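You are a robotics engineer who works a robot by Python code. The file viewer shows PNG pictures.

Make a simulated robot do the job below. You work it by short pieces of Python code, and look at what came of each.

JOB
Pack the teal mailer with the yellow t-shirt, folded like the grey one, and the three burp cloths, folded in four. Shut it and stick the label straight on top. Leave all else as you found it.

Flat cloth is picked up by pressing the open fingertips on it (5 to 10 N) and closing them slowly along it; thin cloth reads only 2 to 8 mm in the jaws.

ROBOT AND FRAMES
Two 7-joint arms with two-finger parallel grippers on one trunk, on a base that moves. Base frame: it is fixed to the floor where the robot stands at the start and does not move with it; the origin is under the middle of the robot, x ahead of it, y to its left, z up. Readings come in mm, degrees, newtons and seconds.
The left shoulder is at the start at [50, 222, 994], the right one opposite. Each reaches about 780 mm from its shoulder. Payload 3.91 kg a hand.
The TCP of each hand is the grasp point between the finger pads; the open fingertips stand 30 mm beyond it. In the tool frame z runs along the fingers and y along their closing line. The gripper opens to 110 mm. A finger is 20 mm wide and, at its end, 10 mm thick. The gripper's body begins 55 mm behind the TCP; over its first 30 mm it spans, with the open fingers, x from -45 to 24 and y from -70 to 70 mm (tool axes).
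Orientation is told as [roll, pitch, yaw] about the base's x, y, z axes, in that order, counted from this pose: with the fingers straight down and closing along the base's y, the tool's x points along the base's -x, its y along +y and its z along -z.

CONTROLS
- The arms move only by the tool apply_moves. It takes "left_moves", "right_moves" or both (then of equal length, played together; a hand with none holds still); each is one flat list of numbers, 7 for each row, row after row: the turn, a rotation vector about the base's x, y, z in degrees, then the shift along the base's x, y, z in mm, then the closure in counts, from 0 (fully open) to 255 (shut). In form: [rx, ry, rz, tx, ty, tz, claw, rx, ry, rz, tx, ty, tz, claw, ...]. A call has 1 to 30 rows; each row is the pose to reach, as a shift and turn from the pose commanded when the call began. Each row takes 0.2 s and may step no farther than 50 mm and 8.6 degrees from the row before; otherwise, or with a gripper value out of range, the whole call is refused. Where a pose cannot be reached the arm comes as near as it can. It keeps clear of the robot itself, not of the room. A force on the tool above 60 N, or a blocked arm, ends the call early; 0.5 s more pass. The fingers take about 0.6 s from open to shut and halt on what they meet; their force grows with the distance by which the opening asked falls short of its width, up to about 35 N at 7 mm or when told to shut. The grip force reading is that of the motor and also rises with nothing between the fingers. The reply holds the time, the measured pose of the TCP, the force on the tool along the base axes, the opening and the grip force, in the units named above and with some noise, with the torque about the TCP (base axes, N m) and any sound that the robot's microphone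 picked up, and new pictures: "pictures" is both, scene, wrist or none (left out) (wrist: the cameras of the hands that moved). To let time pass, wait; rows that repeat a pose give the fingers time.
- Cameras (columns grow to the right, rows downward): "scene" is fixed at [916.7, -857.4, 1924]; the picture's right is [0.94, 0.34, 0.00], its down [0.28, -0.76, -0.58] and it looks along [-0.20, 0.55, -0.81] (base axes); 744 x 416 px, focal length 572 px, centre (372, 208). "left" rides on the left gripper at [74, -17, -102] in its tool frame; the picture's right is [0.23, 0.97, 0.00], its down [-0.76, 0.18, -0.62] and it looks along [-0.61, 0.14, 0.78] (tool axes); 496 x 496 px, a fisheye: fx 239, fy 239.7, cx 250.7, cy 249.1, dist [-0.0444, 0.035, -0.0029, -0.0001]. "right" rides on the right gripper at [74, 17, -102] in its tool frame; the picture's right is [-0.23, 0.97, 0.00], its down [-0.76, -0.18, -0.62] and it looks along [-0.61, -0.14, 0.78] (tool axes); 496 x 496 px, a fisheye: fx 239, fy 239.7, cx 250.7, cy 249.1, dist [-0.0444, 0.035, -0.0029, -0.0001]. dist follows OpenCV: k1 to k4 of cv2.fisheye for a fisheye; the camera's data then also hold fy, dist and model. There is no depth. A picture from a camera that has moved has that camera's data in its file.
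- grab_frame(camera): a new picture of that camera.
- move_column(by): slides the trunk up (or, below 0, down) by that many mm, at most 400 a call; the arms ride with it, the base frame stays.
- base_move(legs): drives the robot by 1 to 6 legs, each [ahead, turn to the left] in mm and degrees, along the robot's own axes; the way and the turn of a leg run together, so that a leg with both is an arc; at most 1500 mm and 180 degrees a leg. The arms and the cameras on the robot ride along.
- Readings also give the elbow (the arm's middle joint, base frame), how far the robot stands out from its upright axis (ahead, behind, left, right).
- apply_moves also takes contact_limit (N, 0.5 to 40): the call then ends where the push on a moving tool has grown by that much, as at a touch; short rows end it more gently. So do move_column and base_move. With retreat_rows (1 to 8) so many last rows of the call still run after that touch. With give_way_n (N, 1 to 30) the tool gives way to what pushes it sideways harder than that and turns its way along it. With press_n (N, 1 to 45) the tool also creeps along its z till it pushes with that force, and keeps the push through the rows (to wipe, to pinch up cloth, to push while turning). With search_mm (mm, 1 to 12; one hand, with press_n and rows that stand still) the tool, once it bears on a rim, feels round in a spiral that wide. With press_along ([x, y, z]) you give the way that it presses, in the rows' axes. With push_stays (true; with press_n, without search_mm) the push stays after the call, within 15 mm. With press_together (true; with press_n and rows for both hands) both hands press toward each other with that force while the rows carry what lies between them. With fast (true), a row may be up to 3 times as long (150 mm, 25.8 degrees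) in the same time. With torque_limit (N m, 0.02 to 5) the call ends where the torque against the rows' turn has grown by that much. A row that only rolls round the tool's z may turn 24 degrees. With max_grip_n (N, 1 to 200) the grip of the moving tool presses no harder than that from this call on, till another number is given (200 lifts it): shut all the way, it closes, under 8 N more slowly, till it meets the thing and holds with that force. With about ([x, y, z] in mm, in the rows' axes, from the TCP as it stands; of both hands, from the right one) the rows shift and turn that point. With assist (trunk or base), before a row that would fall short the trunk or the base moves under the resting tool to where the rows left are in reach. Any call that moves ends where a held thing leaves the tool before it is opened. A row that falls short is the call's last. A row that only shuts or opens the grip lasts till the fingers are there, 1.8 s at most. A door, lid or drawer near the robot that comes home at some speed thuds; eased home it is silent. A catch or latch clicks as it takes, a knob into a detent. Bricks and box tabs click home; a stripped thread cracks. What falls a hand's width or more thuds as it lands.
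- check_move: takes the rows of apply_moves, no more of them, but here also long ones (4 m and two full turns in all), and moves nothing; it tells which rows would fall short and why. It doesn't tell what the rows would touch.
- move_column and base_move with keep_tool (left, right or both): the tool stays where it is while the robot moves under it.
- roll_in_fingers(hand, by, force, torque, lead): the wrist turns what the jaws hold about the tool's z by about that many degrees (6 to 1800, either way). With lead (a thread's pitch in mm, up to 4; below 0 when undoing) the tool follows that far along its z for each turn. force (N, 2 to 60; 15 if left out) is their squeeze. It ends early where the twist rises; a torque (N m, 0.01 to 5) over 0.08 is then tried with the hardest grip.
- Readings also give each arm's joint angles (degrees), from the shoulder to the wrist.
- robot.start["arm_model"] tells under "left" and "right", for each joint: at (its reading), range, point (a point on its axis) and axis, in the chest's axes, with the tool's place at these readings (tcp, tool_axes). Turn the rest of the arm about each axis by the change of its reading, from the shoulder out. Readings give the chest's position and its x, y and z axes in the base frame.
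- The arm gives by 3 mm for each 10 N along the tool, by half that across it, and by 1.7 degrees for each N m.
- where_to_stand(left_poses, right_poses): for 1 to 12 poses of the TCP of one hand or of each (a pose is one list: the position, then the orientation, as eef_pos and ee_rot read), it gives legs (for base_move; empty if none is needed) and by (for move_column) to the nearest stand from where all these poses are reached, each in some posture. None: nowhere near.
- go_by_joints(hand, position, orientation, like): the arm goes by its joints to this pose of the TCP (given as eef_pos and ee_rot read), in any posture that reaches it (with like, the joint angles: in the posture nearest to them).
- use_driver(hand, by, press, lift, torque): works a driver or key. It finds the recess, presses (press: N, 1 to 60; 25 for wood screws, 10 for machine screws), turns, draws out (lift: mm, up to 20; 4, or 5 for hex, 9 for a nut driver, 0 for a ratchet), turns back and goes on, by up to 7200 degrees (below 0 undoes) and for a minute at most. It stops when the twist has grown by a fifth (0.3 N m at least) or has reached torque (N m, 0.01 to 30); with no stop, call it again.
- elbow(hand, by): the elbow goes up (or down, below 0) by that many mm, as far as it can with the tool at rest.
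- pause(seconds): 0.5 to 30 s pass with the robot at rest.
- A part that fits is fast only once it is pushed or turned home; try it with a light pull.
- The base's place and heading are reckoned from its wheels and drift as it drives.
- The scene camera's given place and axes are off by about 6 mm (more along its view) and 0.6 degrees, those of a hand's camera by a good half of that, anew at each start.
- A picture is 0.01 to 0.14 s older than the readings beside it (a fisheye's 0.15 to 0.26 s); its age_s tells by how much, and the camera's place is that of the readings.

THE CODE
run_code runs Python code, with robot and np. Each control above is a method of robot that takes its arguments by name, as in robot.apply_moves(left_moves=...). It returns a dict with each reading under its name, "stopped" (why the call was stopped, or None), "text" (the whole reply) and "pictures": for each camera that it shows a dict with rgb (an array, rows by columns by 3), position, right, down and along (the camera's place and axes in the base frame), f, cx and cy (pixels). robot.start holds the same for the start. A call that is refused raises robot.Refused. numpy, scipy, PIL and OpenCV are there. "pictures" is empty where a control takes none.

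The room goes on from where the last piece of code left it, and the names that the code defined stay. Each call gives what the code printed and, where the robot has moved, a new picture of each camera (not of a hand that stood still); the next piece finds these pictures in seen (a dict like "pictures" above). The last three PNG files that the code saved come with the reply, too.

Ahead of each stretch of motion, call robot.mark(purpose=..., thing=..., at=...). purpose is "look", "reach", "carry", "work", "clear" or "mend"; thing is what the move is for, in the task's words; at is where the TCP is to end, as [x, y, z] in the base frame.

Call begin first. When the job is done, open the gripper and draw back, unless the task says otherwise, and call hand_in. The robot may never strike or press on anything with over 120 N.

Request:
begin()

```text
The code runs in /workdir/runs/start0.
t: 0.0
left_eef_pos: [462.6, 52.5, 948.4]
left_ee_rot: [0.0, 0.0, 0.0]
left_ft_force: [0.0, 0.0, 0.0]
left_wrist_torque: [0.0, 0.0, 0.0]
left_grip_width: 110.0
left_grasp_force: 0.0
left_joint angles: [96.5, 16.9, -71.3, 81.7, -86.5, 111.2, -113.4]
left_elbow: [338.0, 290.0, 1033.0]
right_eef_pos: [414.1, -366.8, 935.6]
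right_ee_rot: [0.0, 0.0, 0.0]
right_ft_force: [0.0, 0.0, 0.0]
right_wrist_torque: [0.0, 0.0, 0.0]
right_grip_width: 110.0
right_grasp_force: 0.0
right_joint angles: [-25.7, 124.5, 28.3, 98.3, 120.2, -84.1, 22.7]
right_elbow: [142.0, -462.0, 1145.0]
trunk travel left (down, up): [-236.0, 246.0]
robot x, y, heading: [0.9, -1.4, 0.2]
stands out: [510.0, 290.0, 360.0, 530.0]
chest position: [-0.0, -0.0, 994.0]
chest axes: [[1.0, 0.0, 0.0], [0.0, 1.0, 0.0], [0.0, 0.0, 1.0]]
at 0 s; pictures: scene, right, left
```

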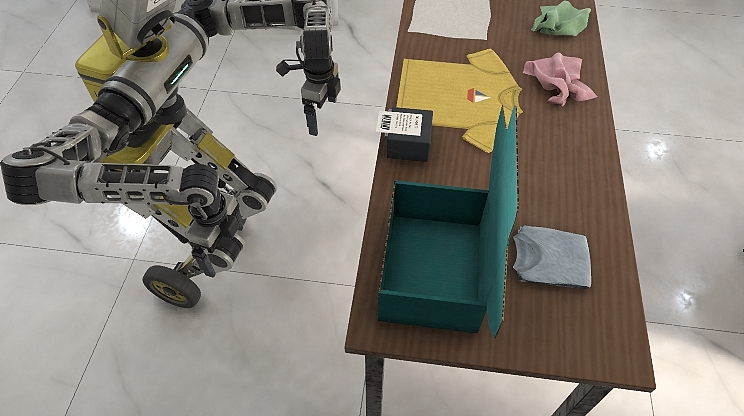

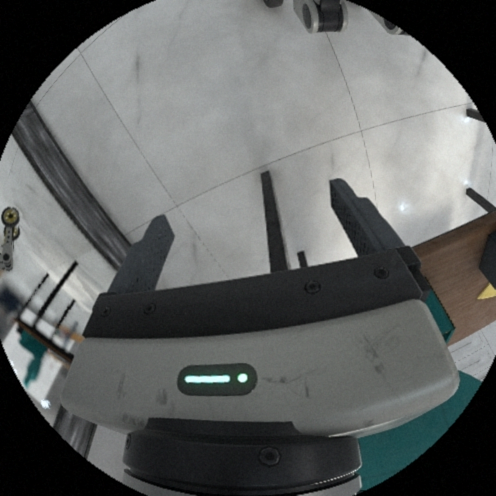

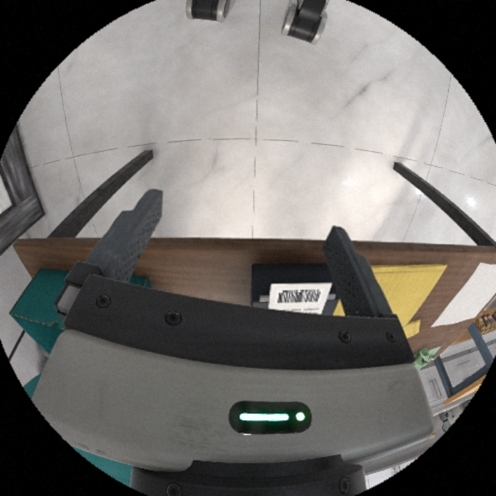

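```python
import numpy as np, cv2, json
from PIL import Image
S=robot.start
print(S.keys())
for k,v in S.items():
    if k not in('pictures','text'): print(k,v)
for c,p in S['pictures'].items():
    print(c,{k:v for k,v in p.items() if k!='rgb'})
def save(img,name,box=None,s=3):
    im=Image.fromarray(img)
    if box: im=im.crop(box)
    im=im.resize((int(im.width*s),int(im.height*s)),Image.BICUBIC)
    im.save(name)
sc=S['pictures']['scene']['rgb']
save(sc,'a.png',(340,0,660,180),5)
save(sc,'b.png',(340,90,660,400),4)
save(S['pictures']['left']['rgb'],'c.png',None,2.5)
```

```text
dict_keys(['stopped', 'text', 't', 'left_eef_pos', 'left_ee_rot', 'left_ft_force', 'left_wrist_torque', 'left_grip_width', 'left_grasp_force', 'left_joint angles', 'left_elbow', 'right_eef_pos', 'right_ee_rot', 'right_ft_force', 'right_wrist_torque', 'right_grip_width', 'right_grasp_force', 'right_joint angles', 'right_elbow', 'trunk travel left (down, up)', 'robot x, y, heading', 'stands out', 'chest position', 'chest axes', 'pictures', 'arm_model'])
stopped None
t 0.0
left_eef_pos [462.6, 52.5, 948.4]
left_ee_rot [0.0, 0.0, 0.0]
left_ft_force [0.0, 0.0, 0.0]
left_wrist_torque [0.0, 0.0, 0.0]
left_grip_width 110.0
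left_grasp_force 0.0
left_joint angles [96.5, 16.9, -71.3, 81.7, -86.5, 111.2, -113.4]
left_elbow [338.0, 290.0, 1033.0]
right_eef_pos [414.1, -366.8, 935.6]
right_ee_rot [0.0, 0.0, 0.0]
right_ft_force [0.0, 0.0, 0.0]
right_wrist_torque [0.0, 0.0, 0.0]
right_grip_width 110.0
right_grasp_force 0.0
right_joint angles [-25.7, 124.5, 28.3, 98.3, 120.2, -84.1, 22.7]
right_elbow [142.0, -462.0, 1145.0]
trunk travel left (down, up) [-236.0, 246.0]
robot x, y, heading [0.9, -1.4, 0.2]
stands out [510.0, 290.0, 360.0, 530.0]
chest position [-0.0, -0.0, 994.0]
chest axes [[1.0, 0.0, 0.0], [0.0, 1.0, 0.0], [0.0, 0.0, 1.0]]
arm_model {'left': {'at': [96.47, 16.87, -71.28, 81.74, -86.49, 111.21, -113.42], 'range': [[-66.0, 170.0], [-23.0, 147.0], [-147.0, 147.0], [2.0, 144.0], [-164.0, 164.0], [-115.0, 115.0], [-172.0, 172.0]], 'point': [[50.0, 157.8, 0.0], [50.0, 222.2, 0.0], [134.9, 248.1, 9.6], [337.7, 290.5, 39.1], [390.1, 220.0, 73.6], [462.7, 52.5, 144.4], [462.7, 52.5, 89.4]], 'axis': [[0.0, -1.0, 0.0], [-0.1126, 0.0, 0.9936], [-0.9509, -0.2902, -0.1078], [0.1993, -0.3072, -0.9306], [-0.3711, 0.8552, -0.3618], [0.9175, 0.3978, -0.0007], [0.0006, 0.0002, 1.0]], 'slides': [False, False, False, False, False, False, False], 'tcp': [462.6, 52.5, -45.6], 'tool_axes': [[-1.0, -0.0004, 0.0006], [-0.0004, 1.0, -0.0002], [-0.0006, -0.0002, -1.0]]}, 'right': {'at': [-25.71, 124.49, 28.31, 98.31, 120.23, -84.09, 22.73], 'range': [[-66.0, 170.0], [-23.0, 147.0], [-147.0, 147.0], [2.0, 144.0], [-164.0, 164.0], [-115.0, 115.0], [-172.0, 172.0]], 'point': [[50.0, -157.8, 0.0], [50.0, -222.2, 0.0], [71.9, -295.8, 45.6], [142.4, -462.1, 151.3], [234.5, -442.2, 151.8], [414.2, -366.8, 131.6], [414.1, -366.8, 76.6]], 'axis': [[0.0, -1.0, 0.0], [-0.901, 0.0, 0.4338], [0.2457, -0.8242, 0.5103], [-0.1125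, 0.4986, 0.8595], [0.9172, 0.3849, -0.1032], [0.3869, -0.9221, -0.0002], [-0.0004, 0.0001, -1.0]], 'slides': [False, False, False, False, False, False, False], 'tcp': [414.1, -366.8, -58.4], 'tool_axes': [[-1.0, -0.0006, 0.0004], [-0.0006, 1.0, 0.0001], [-0.0004, 0.0001, -1.0]]}}
scene {'position': array([ 916.7, -857.4, 1924. ]), 'right': array([0.9394, 0.3429, 0.    ]), 'down': array([ 0.2782, -0.7622, -0.5845]), 'along': array([-0.2005,  0.5491, -0.8114]), 'f': 571.5, 'cx': 372.0, 'cy': 208.0, 'age_s': 0.02}
right {'position': array([ 340.1, -350.3, 1036.9]), 'right': array([0.226 , 0.9741, 0.0015]), 'down': array([ 0.7614, -0.1777,  0.6234]), 'along': array([ 0.6075, -0.1398, -0.7819]), 'f': 239.0, 'cx': 250.7, 'cy': 249.1, 'fy': 239.7, 'dist': array([-0.0444,  0.035 , -0.0029, -0.0001]), 'model': 'fisheye', 'age_s': 0.234}
left {'position': array([ 388.4,   35. , 1050.7]), 'right': array([-2.283e-01,  9.736e-01,  7.000e-04]), 'down': array([0.761 , 0.1779, 0.6238]), 'along': array([ 0.6072,  0.1429, -0.7816]), 'f': 239.0, 'cx': 250.7, 'cy': 249.1, 'fy': 239.7, 'dist': array([-0.0444,  0.035 , -0.0029, -0.0001]), 'model': 'fisheye', 'age_s': 0.212}
at 0 s; pictures: a.png, b.png, c.png
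```

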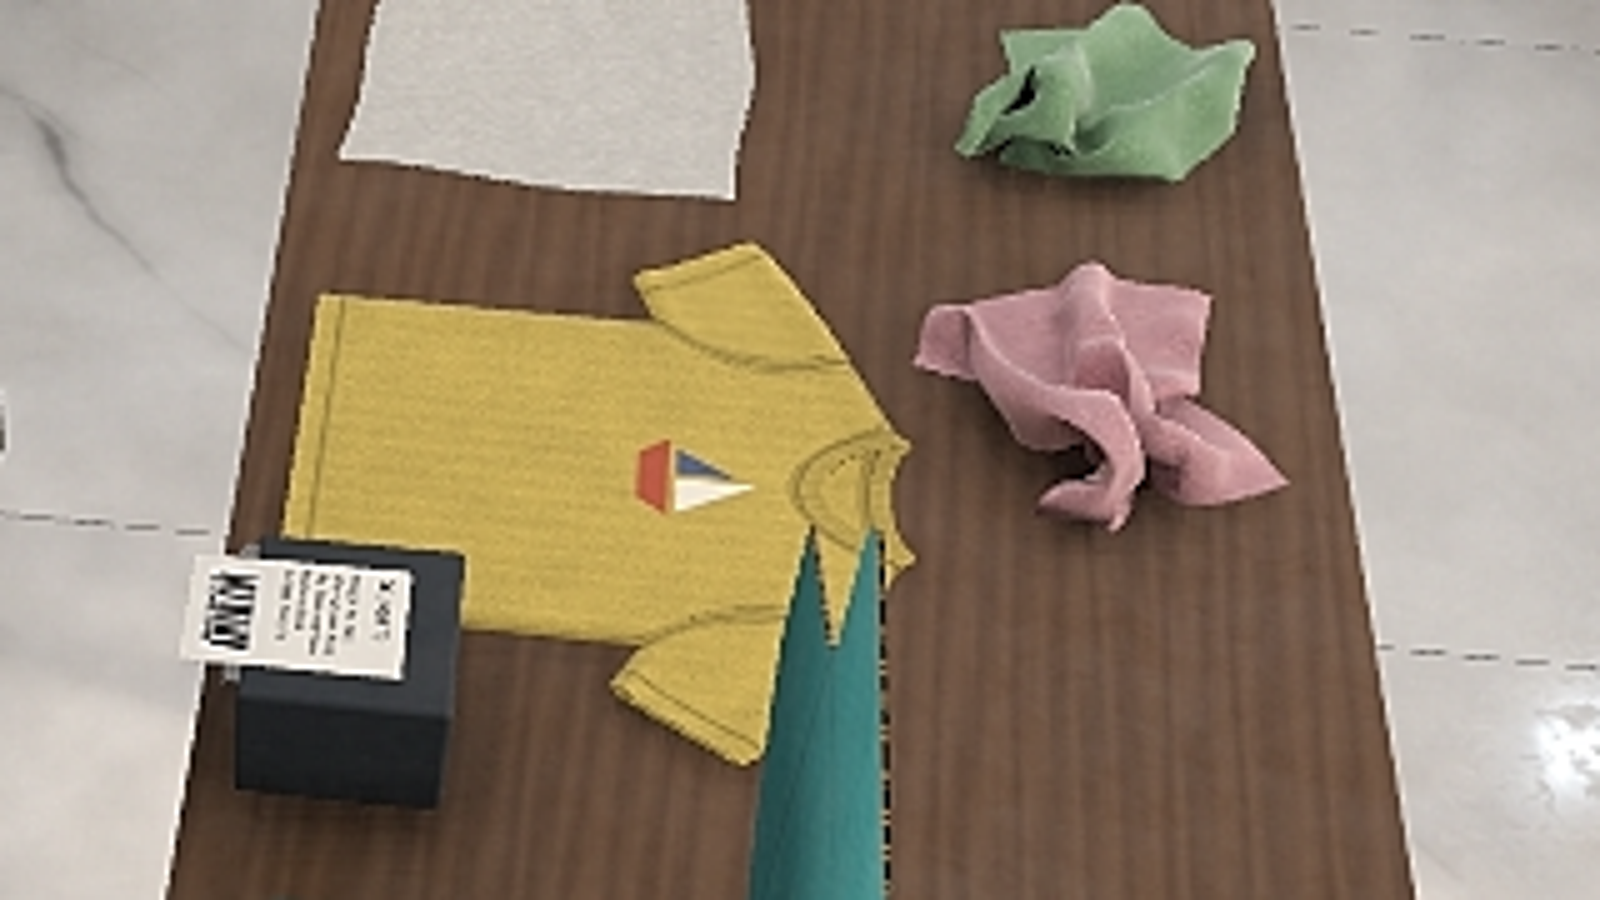

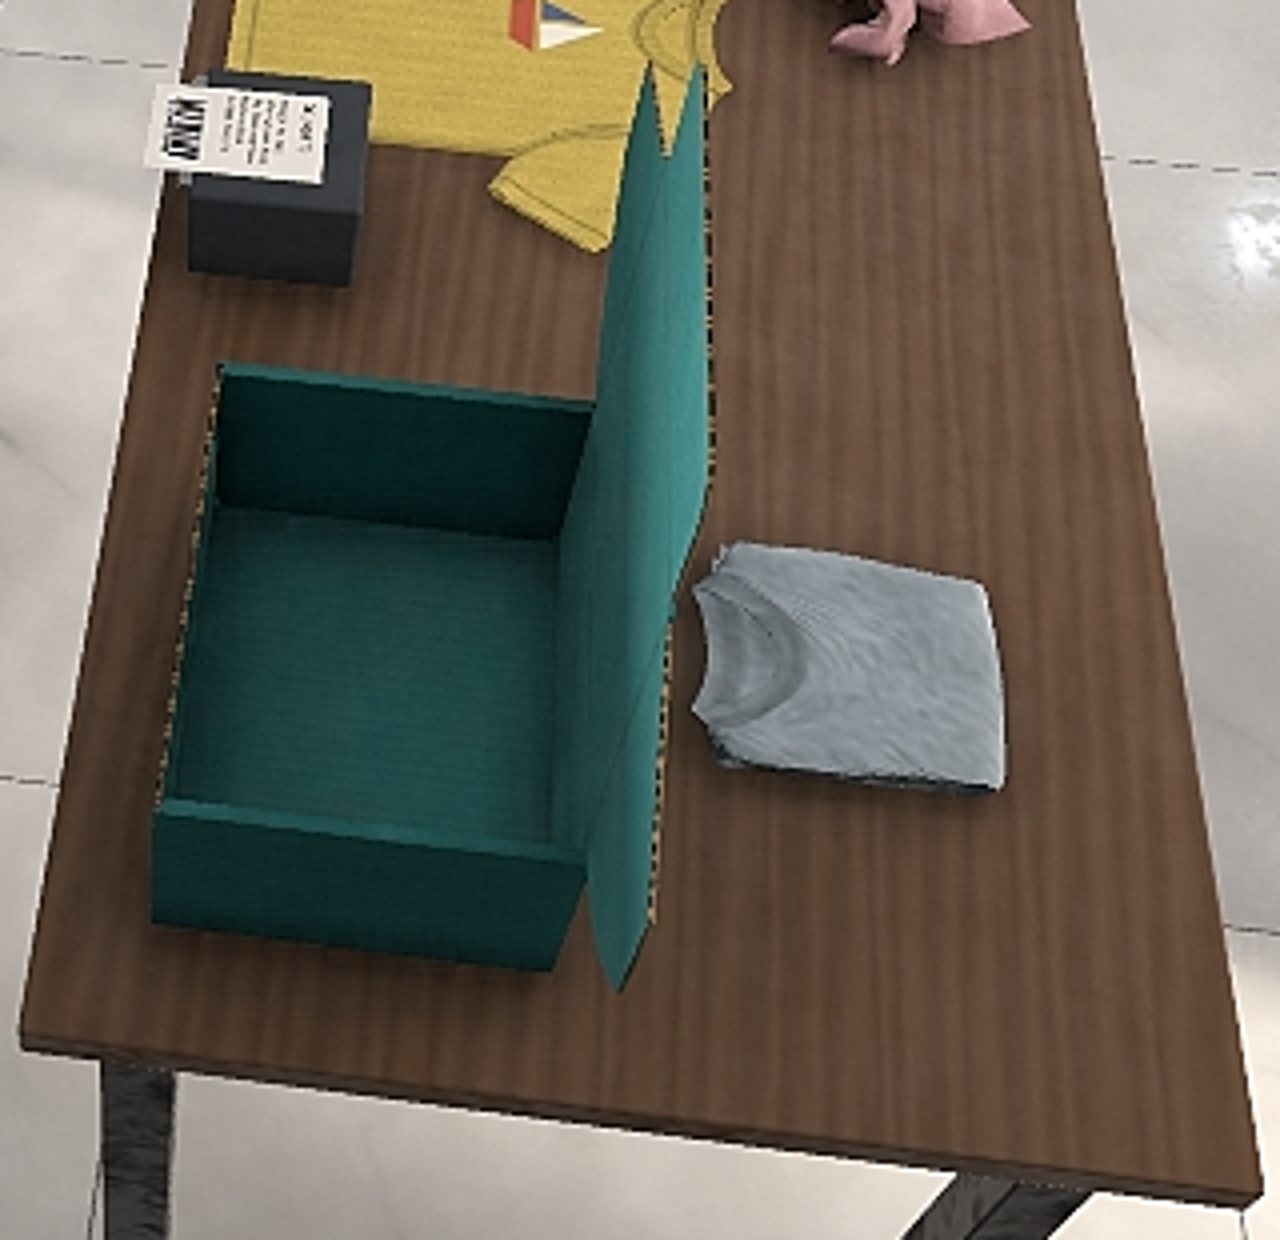

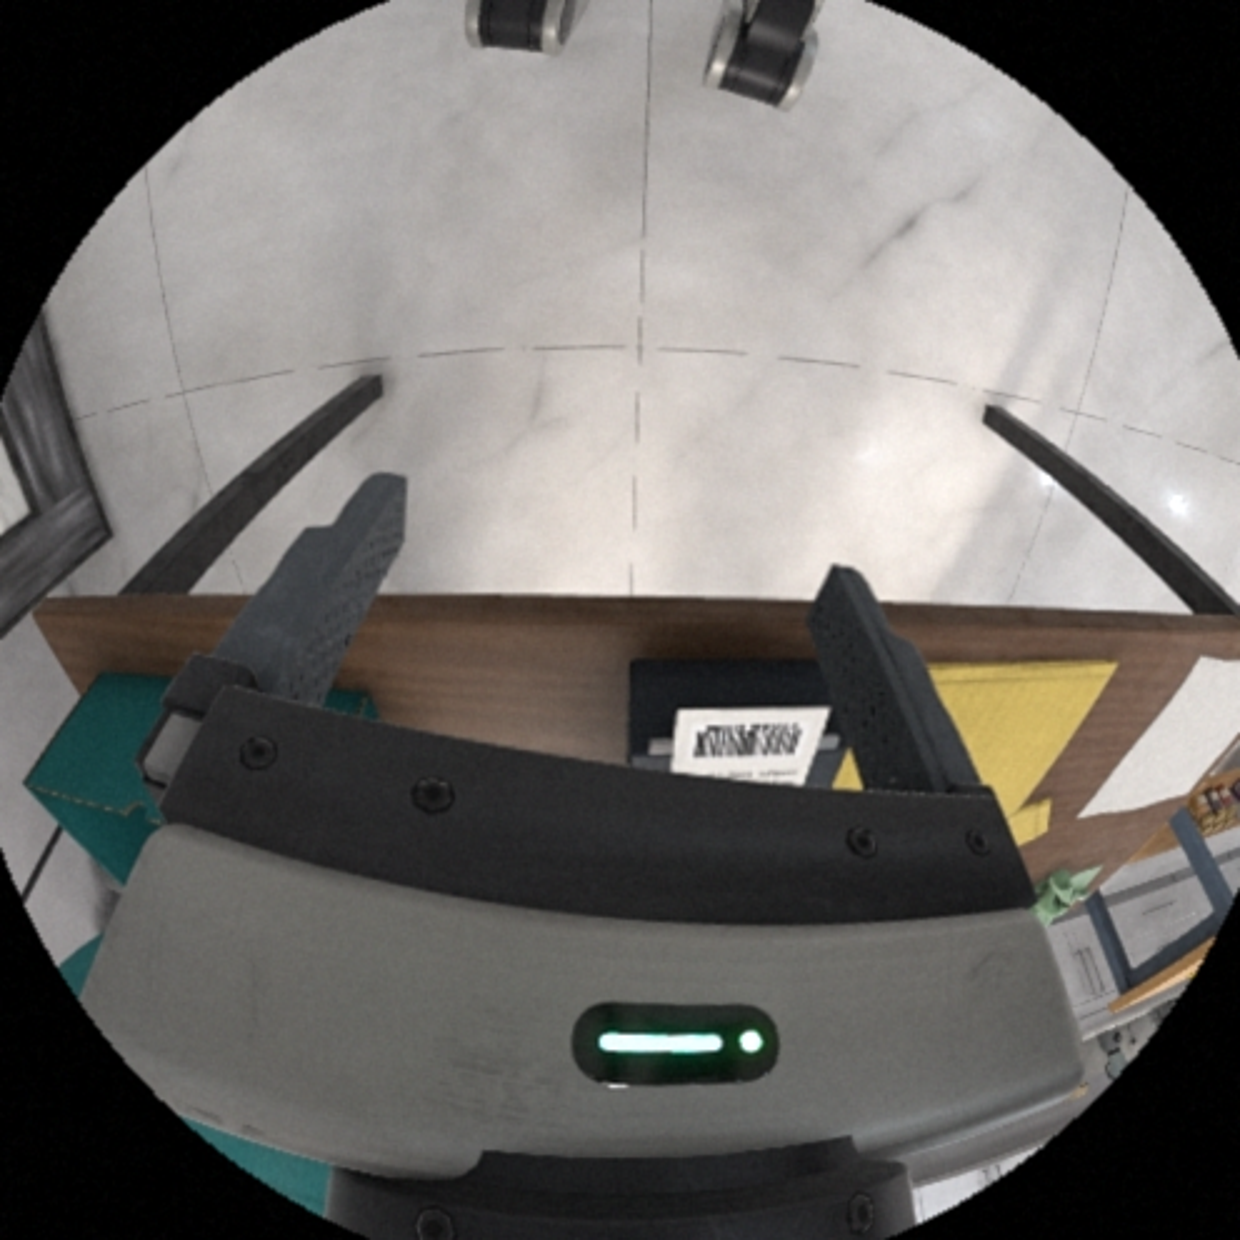

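```python
def ray(p,u,v):
    if p.get('model')=='fisheye':
        K=np.array([[p['f'],0,p['cx']],[0,p['fy'],p['cy']],[0,0,1.]])
        x=(u-p['cx'])/p['f']; y=(v-p['cy'])/p['fy']; rd=np.hypot(x,y); k=p['dist']
        th=rd
        for _ in range(30):
            f=th*(1+k[0]*th**2+k[1]*th**4+k[2]*th**6+k[3]*th**8)-rd
            df=1+3*k[0]*th**2+5*k[1]*th**4+7*k[2]*th**6+9*k[3]*th**8
            th-=f/df
        s=np.sin(th)/max(rd,1e-9)
        d=np.array([x*s,y*s,np.cos(th)])
    else:
        d=np.array([(u-p['cx'])/p['f'],(v-p['cy'])/p['f'],1.])
    w=d[0]*np.array(p['right'])+d[1]*np.array(p['down'])+d[2]*np.array(p['along'])
    return np.array(p['position'],float),w/np.linalg.norm(w)
def onz(p,u,v,z):
    o,d=ray(p,u,v); return o+d*(z-o[2])/d[2]
def onplane(p,u,v,ax,val):
    o,d=ray(p,u,v); return o+d*(val-o[ax])/d[ax]
def proj(p,P):
    P=np.asarray(P,float); q=P-np.array(p['position'])
    x=q@np.array(p['right']); y=q@np.array(p['down']); z=q@np.array(p['along'])
    if p.get('model')=='fisheye':
        r=np.hypot(x,y); th=np.arctan2(r,z); k=p['dist']
        rd=th*(1+k[0]*th**2+k[1]*th**4+k[2]*th**6+k[3]*th**8)
        r=np.maximum(r,1e-9)
        return np.stack([p['cx']+p['f']*rd*x/r,p['cy']+p['fy']*rd*y/r],-1)
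    return np.stack([p['cx']+p['f']*x/z,p['cy']+p['f']*y/z],-1)
def tri(*obs):
    A=np.zeros((3,3));b=np.zeros(3);R=[]
    for p,u,v in obs:
        o,d=ray(p,u,v); M=np.eye(3)-np.outer(d,d); A+=M;b+=M@o;R.append((o,M))
    X=np.linalg.solve(A,b)
    return X.round(1),[round(float(np.linalg.norm(M@(X-o))),1) for o,M in R]
SC=S['pictures']['scene'];L0=S['pictures']['left'];R0=S['pictures']['right']
def a2(x,y): return (340+x/5-.5,y/5-.5)
def b2(x,y): return (340+x/4-.5,90+y/4-.5)
def c2(x,y): return (x/2.5-.5,y/2.5-.5)
print('table corner',tri((SC,*b2(20,1030)),(L0,*c2(32,603))))
print('shirt hem far',tri((SC,*a2(320,295)),(L0,*c2(1118,662))))
print('white corner',tri((SC,*a2(340,158)),(L0,*c2(1200,657))))
print('white corner2',tri((SC,*a2(736,200)),(L0,*c2(1078,818))))
print('label',tri((SC,*a2(180,660)),(L0,*c2(677,710))),tri((SC,*a2(196,555)),(L0,*c2(830,707))))
print('disp',tri((SC,*a2(236,790)),(L0,*c2(631,661))))
print('box',tri((SC,*b2(152,922)),(L0,*c2(100,675))),tri((SC,*b2(157,808)),(L0,*c2(25,783))))
def avg(cam,n=8):
    fs=[robot.grab_frame(camera=cam)['pictures'][cam] for i in range(n)]
    p=dict(fs[-1]); p['rgb']=np.mean([f['rgb'].astype(float) for f in fs],0).round().astype(np.uint8); return p
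SA=avg('scene',10)
save(SA['rgb'],'a.png',(480,200,620,310),9)
save(R0['rgb'],'b.png',None,2.5)
```

```text
table corner (array([ 701.2, -440.2,  776.2]), [1.4, 1.4])
shirt hem far (array([535.6, 461.5, 795.5]), [2.6, 2.6])
white corner (array([507.1, 588.2, 794.9]), [1.1, 1.1])
white corner2 (array([748.3, 643.6, 789.3]), [3.1, 3.1])
label (array([579.7,  99.9, 856.9]), [5.2, 5.2]) (array([561.6, 172. , 858.9]), [5.1, 5.1])
disp (array([617. ,  86.8, 785. ]), [5.8, 5.8])
box (array([ 751.5, -360.3,  787.8]), [3.7, 3.7]) (array([ 750.8, -357.6,  913.1]), [2.4, 2.4])
at 0 s; pictures: a.png, b.png
```

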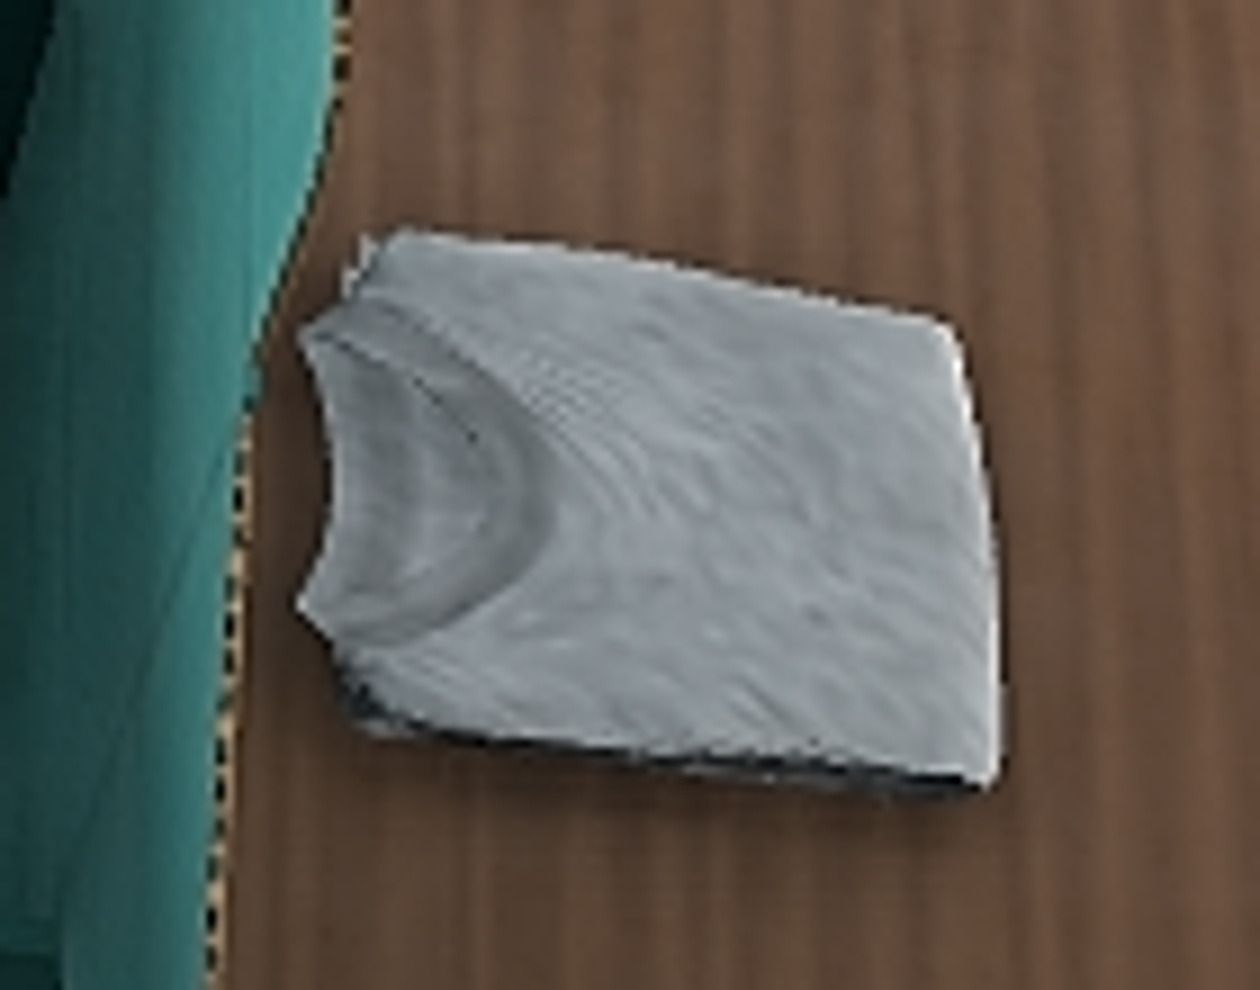

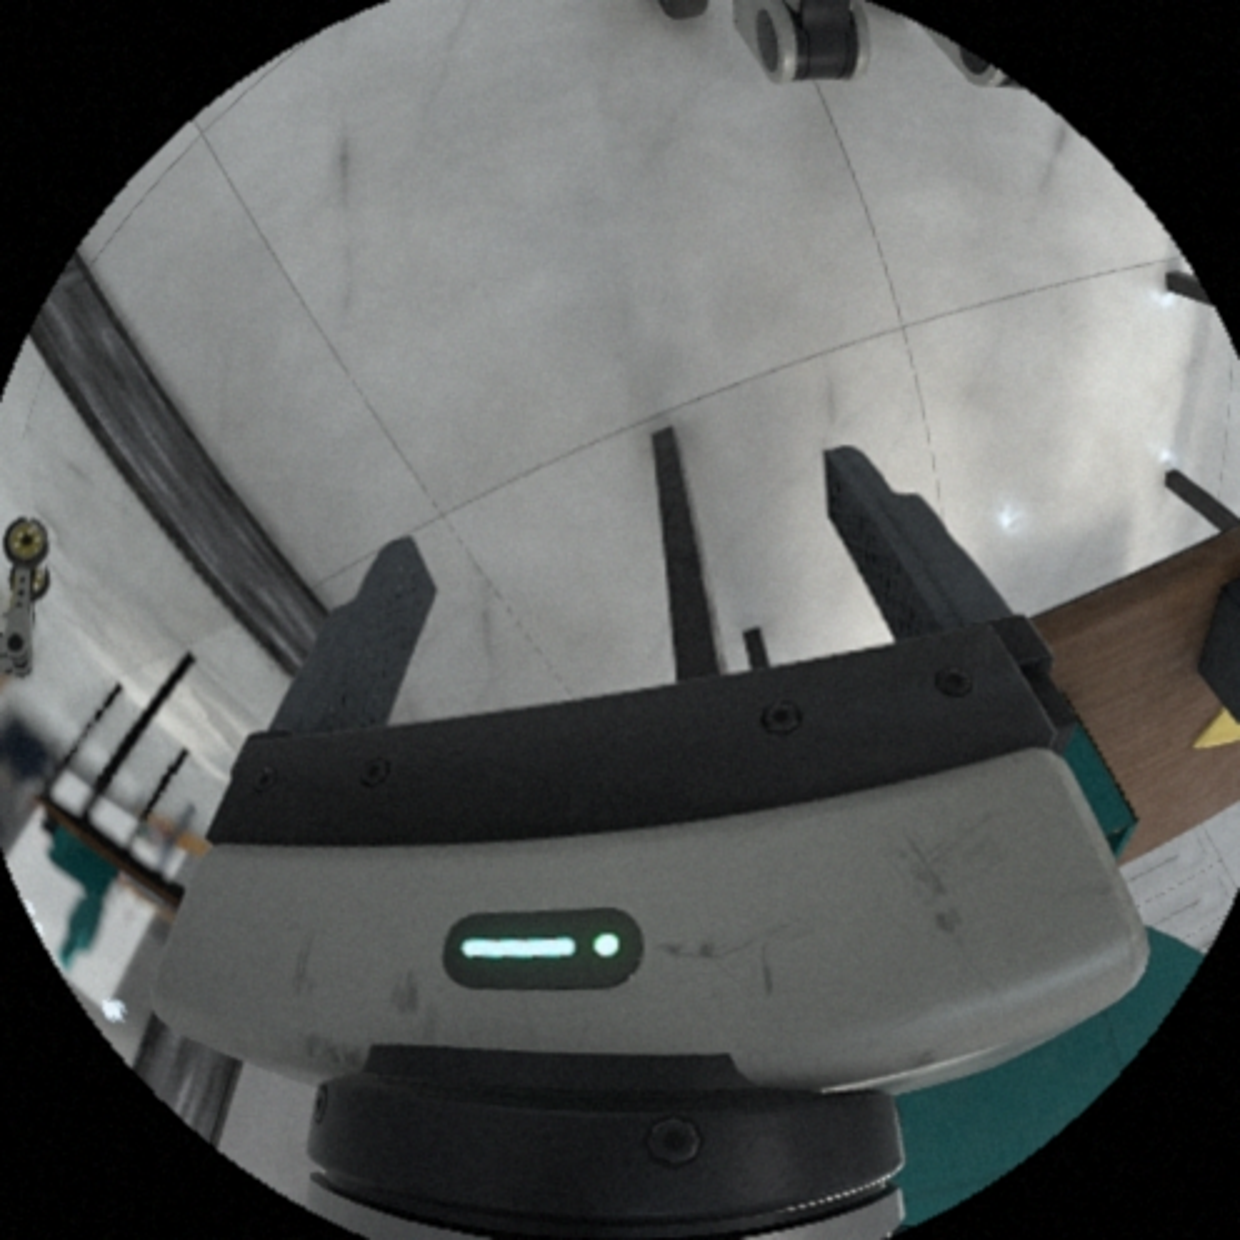

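```python
def topview(p,z,x0,x1,y0,y1,s=1.0,grid=50,name=None,T=None):
    # image: up = +x , left = +y
    W=int((y1-y0)*s);H=int((x1-x0)*s)
    jj,ii=np.meshgrid(np.arange(W),np.arange(H))
    X=x1-ii/s;Y=y1-jj/s
    P=np.stack([X,Y,np.full_like(X,z)],-1)
    if T is not None: P=T(P)
    uv=proj(p,P).astype(np.float32)
    im=cv2.remap(p['rgb'],uv[...,0],uv[...,1],cv2.INTER_CUBIC)
    im=np.ascontiguousarray(im)
    if grid:
        ov=im.copy()
        for x in range(int(np.ceil(x0/grid)*grid),int(x1)+1,grid):
            i=int((x1-x)*s); cv2.line(ov,(0,i),(W,i),(0,255,255),1)
        for y in range(int(np.ceil(y0/grid)*grid),int(y1)+1,grid):
            j=int((y1-y)*s); cv2.line(ov,(j,0),(j,H),(0,255,255),1)
        im=cv2.addWeighted(ov,.3,im,.7,0)
        for x in range(int(np.ceil(x0/grid)*grid),int(x1)+1,grid):
            i=int((x1-x)*s); cv2.putText(im,str(x),(2,i-2),0,.42,(255,0,0),1)
        for y in range(int(np.ceil(y0/grid)*grid),int(y1)+1,grid):
            j=int((y1-y)*s); cv2.putText(im,str(y),(j+2,12),0,.42,(255,0,0),1)
    if name: Image.fromarray(im).save(name)
    return im
ZT=785
topview(SA,ZT,350,1400,-500,1000,1.0,100,'a.png')
for n,q in dict(nearR=b2(20,1030),farR=b2(1262,1192),near2=a2(320,0),far2=a2(1273,0)).items(): print(n,onz(SC,*q,ZT).round())
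```

```text
nearR [ 704. -443.  785.]
farR [1320. -308.  785.]
near2 [440. 754. 785.]
far2 [1037.  971.  785.]
at 0 s; pictures: a.png
```

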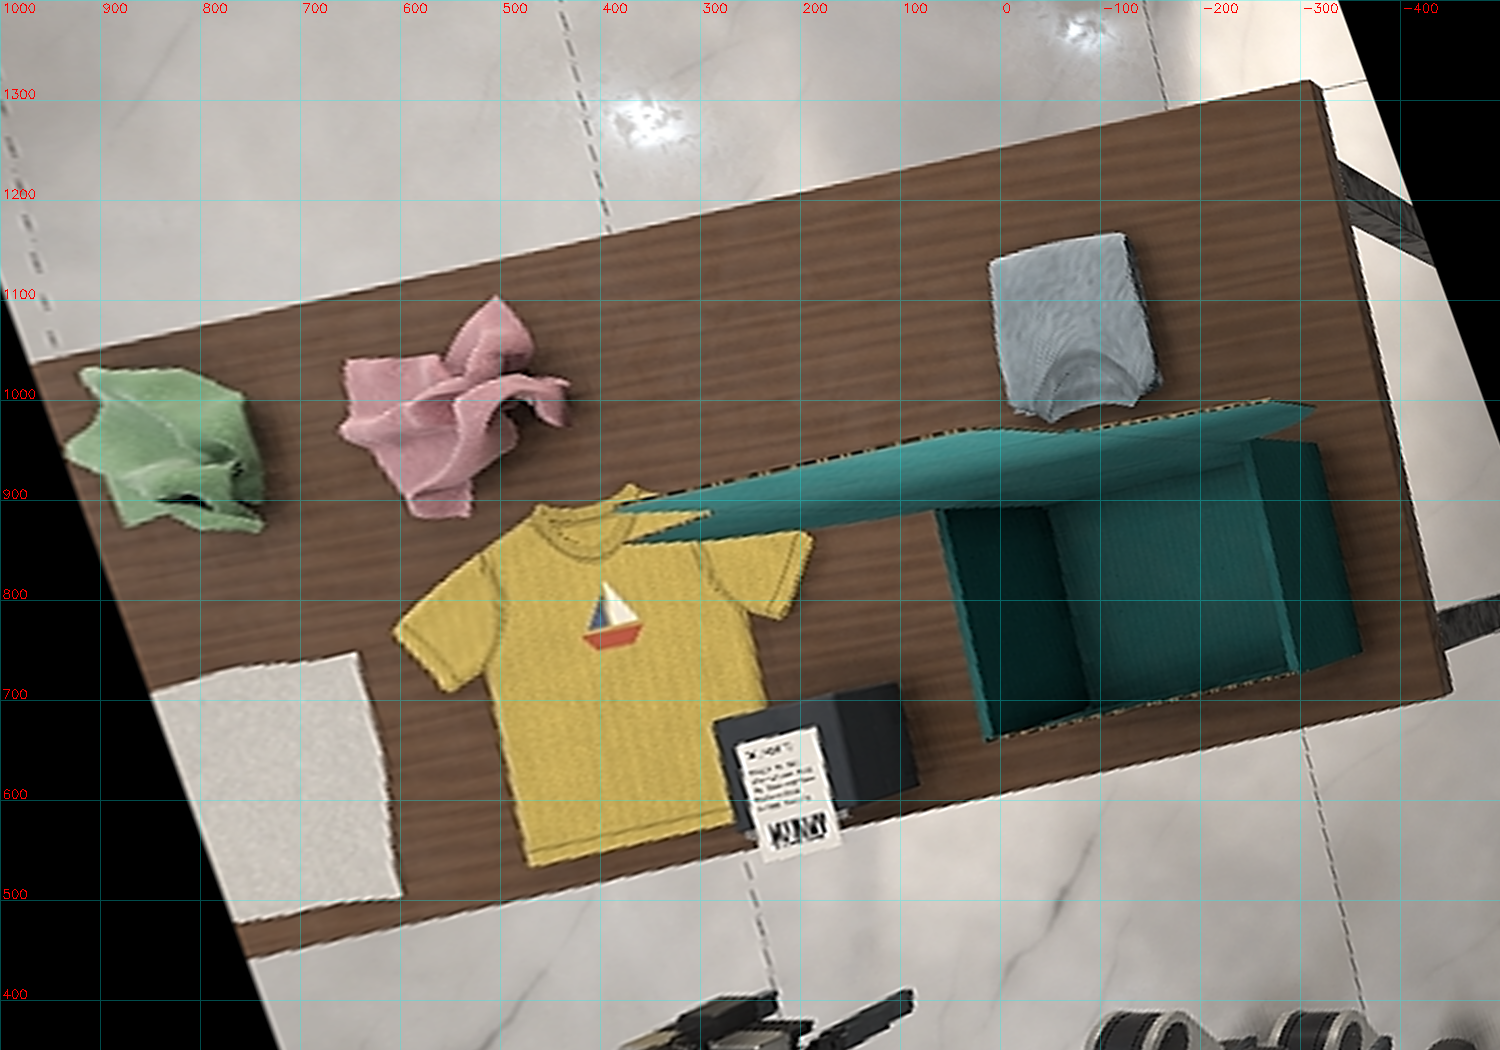

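```python
TH=np.radians(12.44)
U=np.array([np.cos(TH),np.sin(TH),0]);V=np.array([-np.sin(TH),np.cos(TH),0]);Z=np.array([0,0,1.])
RT=np.stack([U,V,Z],1)
def t2b(P): return np.asarray(P,float)@RT.T
def b2t(P): return np.asarray(P,float)@RT
def tv(p,z,a0,a1,b0,b1,s=1.5,grid=50,name='a.png'): return topview(p,z,a0,a1,b0,b1,s,grid,name,t2b)
tv(SA,ZT,570,1250,-50,800,1.8,50,'a.png')
tv(SA,ZT+5,570,1250,-620,0,1.8,50,'b.png')
print('box bottom', [b2t(onz(SC,*b2(*q),ZT)).round() for q in [(152,922),(550,970),(218,505),(558,540)]])
print('box top', [b2t(onz(SC,*b2(*q),911)).round() for q in [(157,812),(586,864),(220,364),(597,403)]])
print('disp', [b2t(onz(SC,*a2(*q),ZT)).round() for q in [(236,790),(438,808)]],[b2t(onz(SC,*a2(*q),862)).round() for q in [(238,697),(453,716),(465,555),(260,537)]])
print('label',[b2t(onz(SC,*a2(*q),862)).round() for q in [(180,660),(196,555),(411,572),(403,679)]])
save(SA['rgb'],'c.png',(440,95,560,345),5)
```

```text
box bottom [array([ 653., -514.,  785.]), array([ 866., -514.,  785.]), array([ 658., -237.,  785.]), array([ 863., -236.,  785.])]
box top [array([ 654., -513.,  911.]), array([ 865., -514.,  911.]), array([ 654., -229.,  911.]), array([ 866., -228.,  911.])]
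disp [array([618., -54., 785.]), array([724., -53., 785.])] [array([618., -60., 862.]), array([726., -58., 862.]), array([724.,  56., 862.]), array([616.,  55., 862.])]
label [array([586., -38., 862.]), array([585.,  37., 862.]), array([697.,  39., 862.]), array([699., -36., 862.])]
at 0 s; pictures: a.png, b.png, c.png
```

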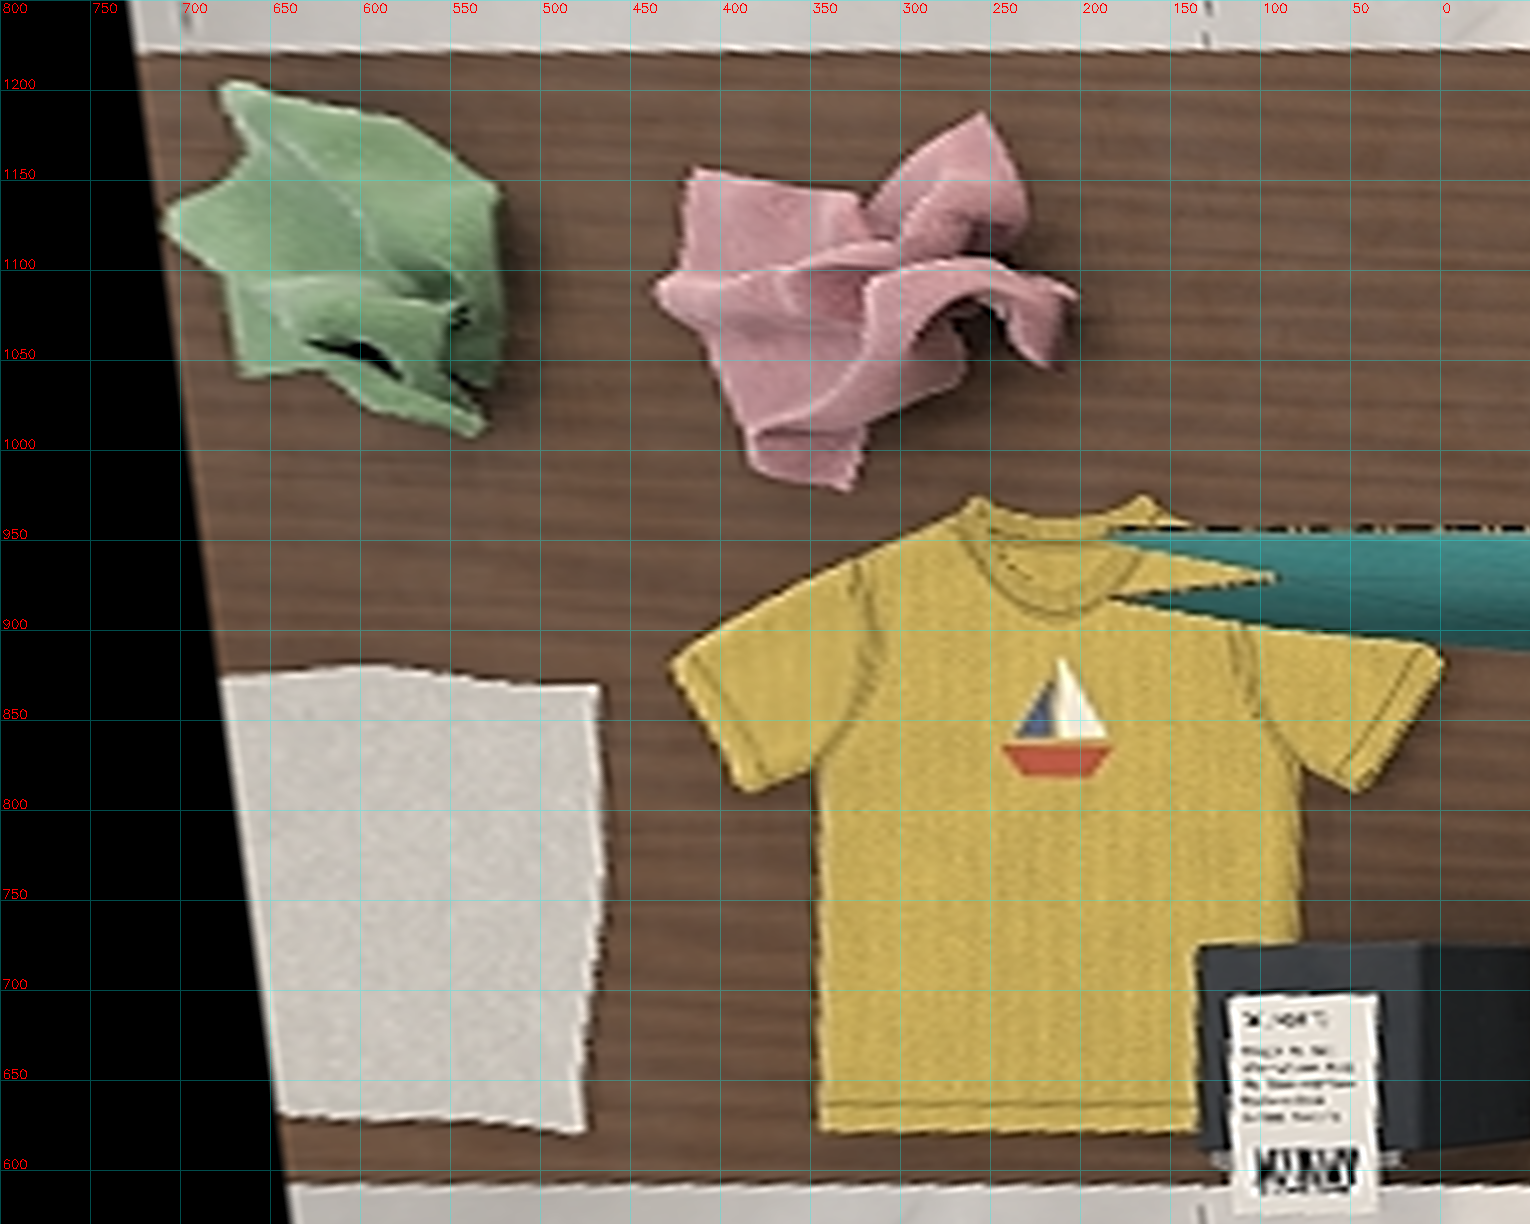

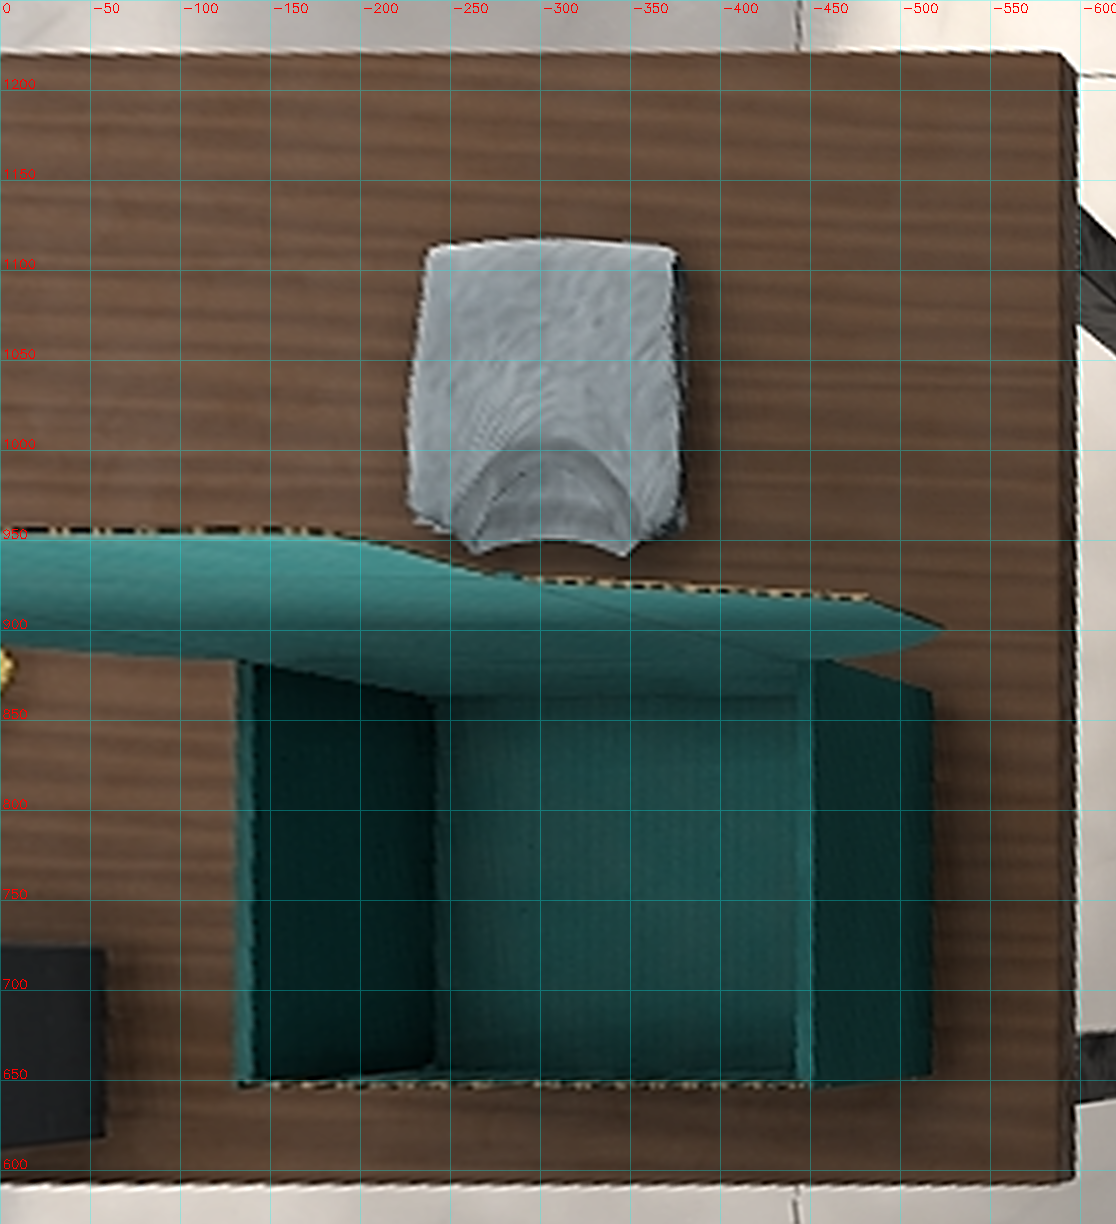

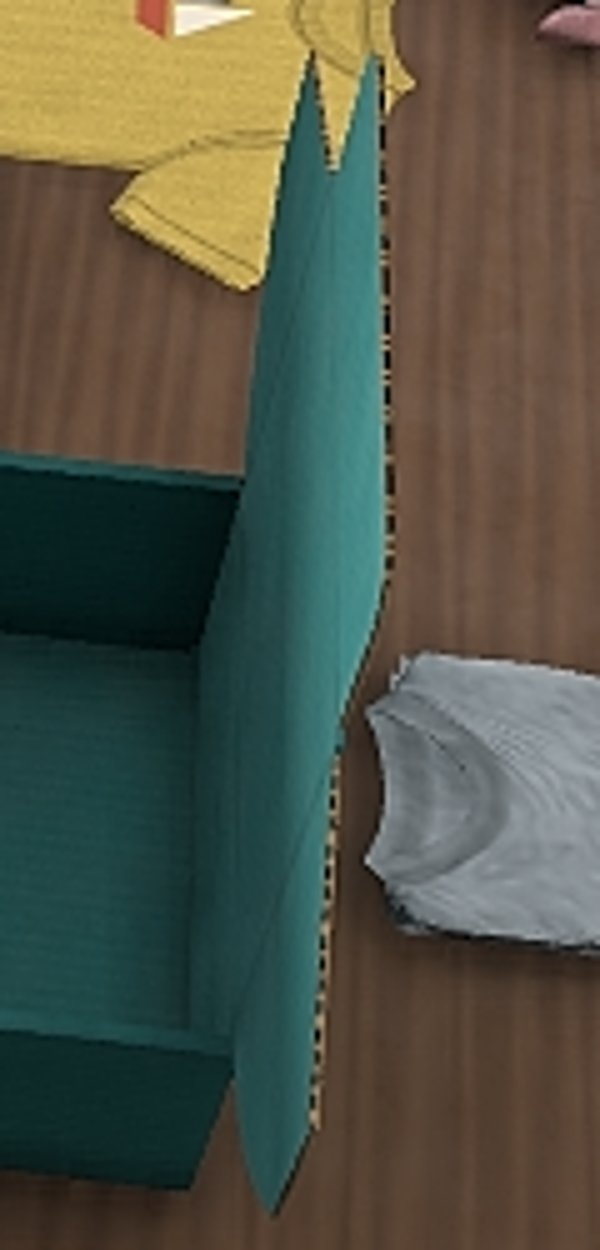

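```python
from scipy.spatial.transform import Rotation as Ro
from scipy.optimize import least_squares
AM=S['arm_model']
R_0=np.diag([-1.,1,-1])
def rpy2R(r): return Ro.from_euler('xyz',r,degrees=True).as_matrix()@R_0
def R2rpy(R): return Ro.from_matrix(R@R_0.T).as_euler('xyz',degrees=True)
def rodr(a,t):
    K=np.array([[0,-a[2],a[1]],[a[2],0,-a[0]],[-a[1],a[0],0]]); return np.eye(3)+np.sin(t)*K+(1-np.cos(t))*K@K
for h in AM:
    AM[h]['_ax']=[np.array(a)/np.linalg.norm(a) for a in AM[h]['axis']]; AM[h]['_pt']=np.array(AM[h]['point'])
def fk(h,q):
    m=AM[h];R=np.eye(3);t=np.zeros(3);pts=[];axs=[]
    for i in range(7):
        p=m['_pt'][i];a=m['_ax'][i]
        pts.append(R@p+t);axs.append(R@a)
        Ri=rodr(a,np.radians(q[i]-m['at'][i])); t=R@(p-Ri@p)+t;R=R@Ri
    return R@np.array(m['tcp'])+t,R@R_0,np.array(pts),np.array(axs)
def ik(h,P,R,q0,n=60,mid=0.0):
    m=AM[h];lo=np.array(m['range'])[:,0]+2;hi=np.array(m['range'])[:,1]-2;q=np.array(q0,float)
    for it in range(n):
        p,Rc,pts,axs=fk(h,q)
        e=np.r_[(P-p)/300,Ro.from_matrix(R@Rc.T).as_rotvec()]
        if np.linalg.norm(e)<1e-3: break
        J=np.vstack([np.cross(axs,p-pts).T/300,axs.T])
        w=np.ones(7)
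        for _ in range(2):
            Jw=J*w;dq=np.degrees(w*(Jw.T@np.linalg.solve(Jw@Jw.T+2e-3*np.eye(6),e)))
            bad=((q+dq<lo)|(q+dq>hi))
            if not bad.any(): break
            w[bad]=0.05
        dq*=min(1,15/np.abs(dq).max()); q=np.clip(q+dq,lo,hi)
    p,Rc,pts,axs=fk(h,q)
    return q,np.linalg.norm(P-p),np.degrees(np.linalg.norm(Ro.from_matrix(R@Rc.T).as_rotvec())),pts
for h in AM:
    p,R,pts,ax=fk(h,AM[h]['at']);print(np.linalg.norm(pts[3]-pts[1]),np.linalg.norm(pts[5]-pts[3]),np.linalg.norm(p-pts[5]))
print('knee L',tri((SC,258,190),(L0,305,22)),'knee R',tri((SC,226,250),(L0,207,8)))
save(SA['rgb'],'a.png',(0,0,380,330),4)
print(robot.where_to_stand(left_poses=[list(t2b([935,300,815]))+[0,0,12.4]],right_poses=[list(t2b([935,126,815]))+[0,0,12.4]]))
```

```text
298.26999513863274 288.71627941631556 190.00002631578766
298.2976030745135 288.6960685565357 190.00002631578766
knee L (array([151.9, 121.9, 386. ]), [4.3, 4.3]) knee R (array([ 169.4, -128.8,  389.5]), [6.6, 6.6])
{'stopped': None, 'text': 'legs: [[0.0, 38.7], [480.2, 0.0], [0.0, -23.7]]\nby: 0.0', 'legs': [[0.0, 38.7], [480.2, 0.0], [0.0, -23.7]], 'by': 0.0, 'pictures': {}}
at 0 s; pictures: scene, a.png
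```

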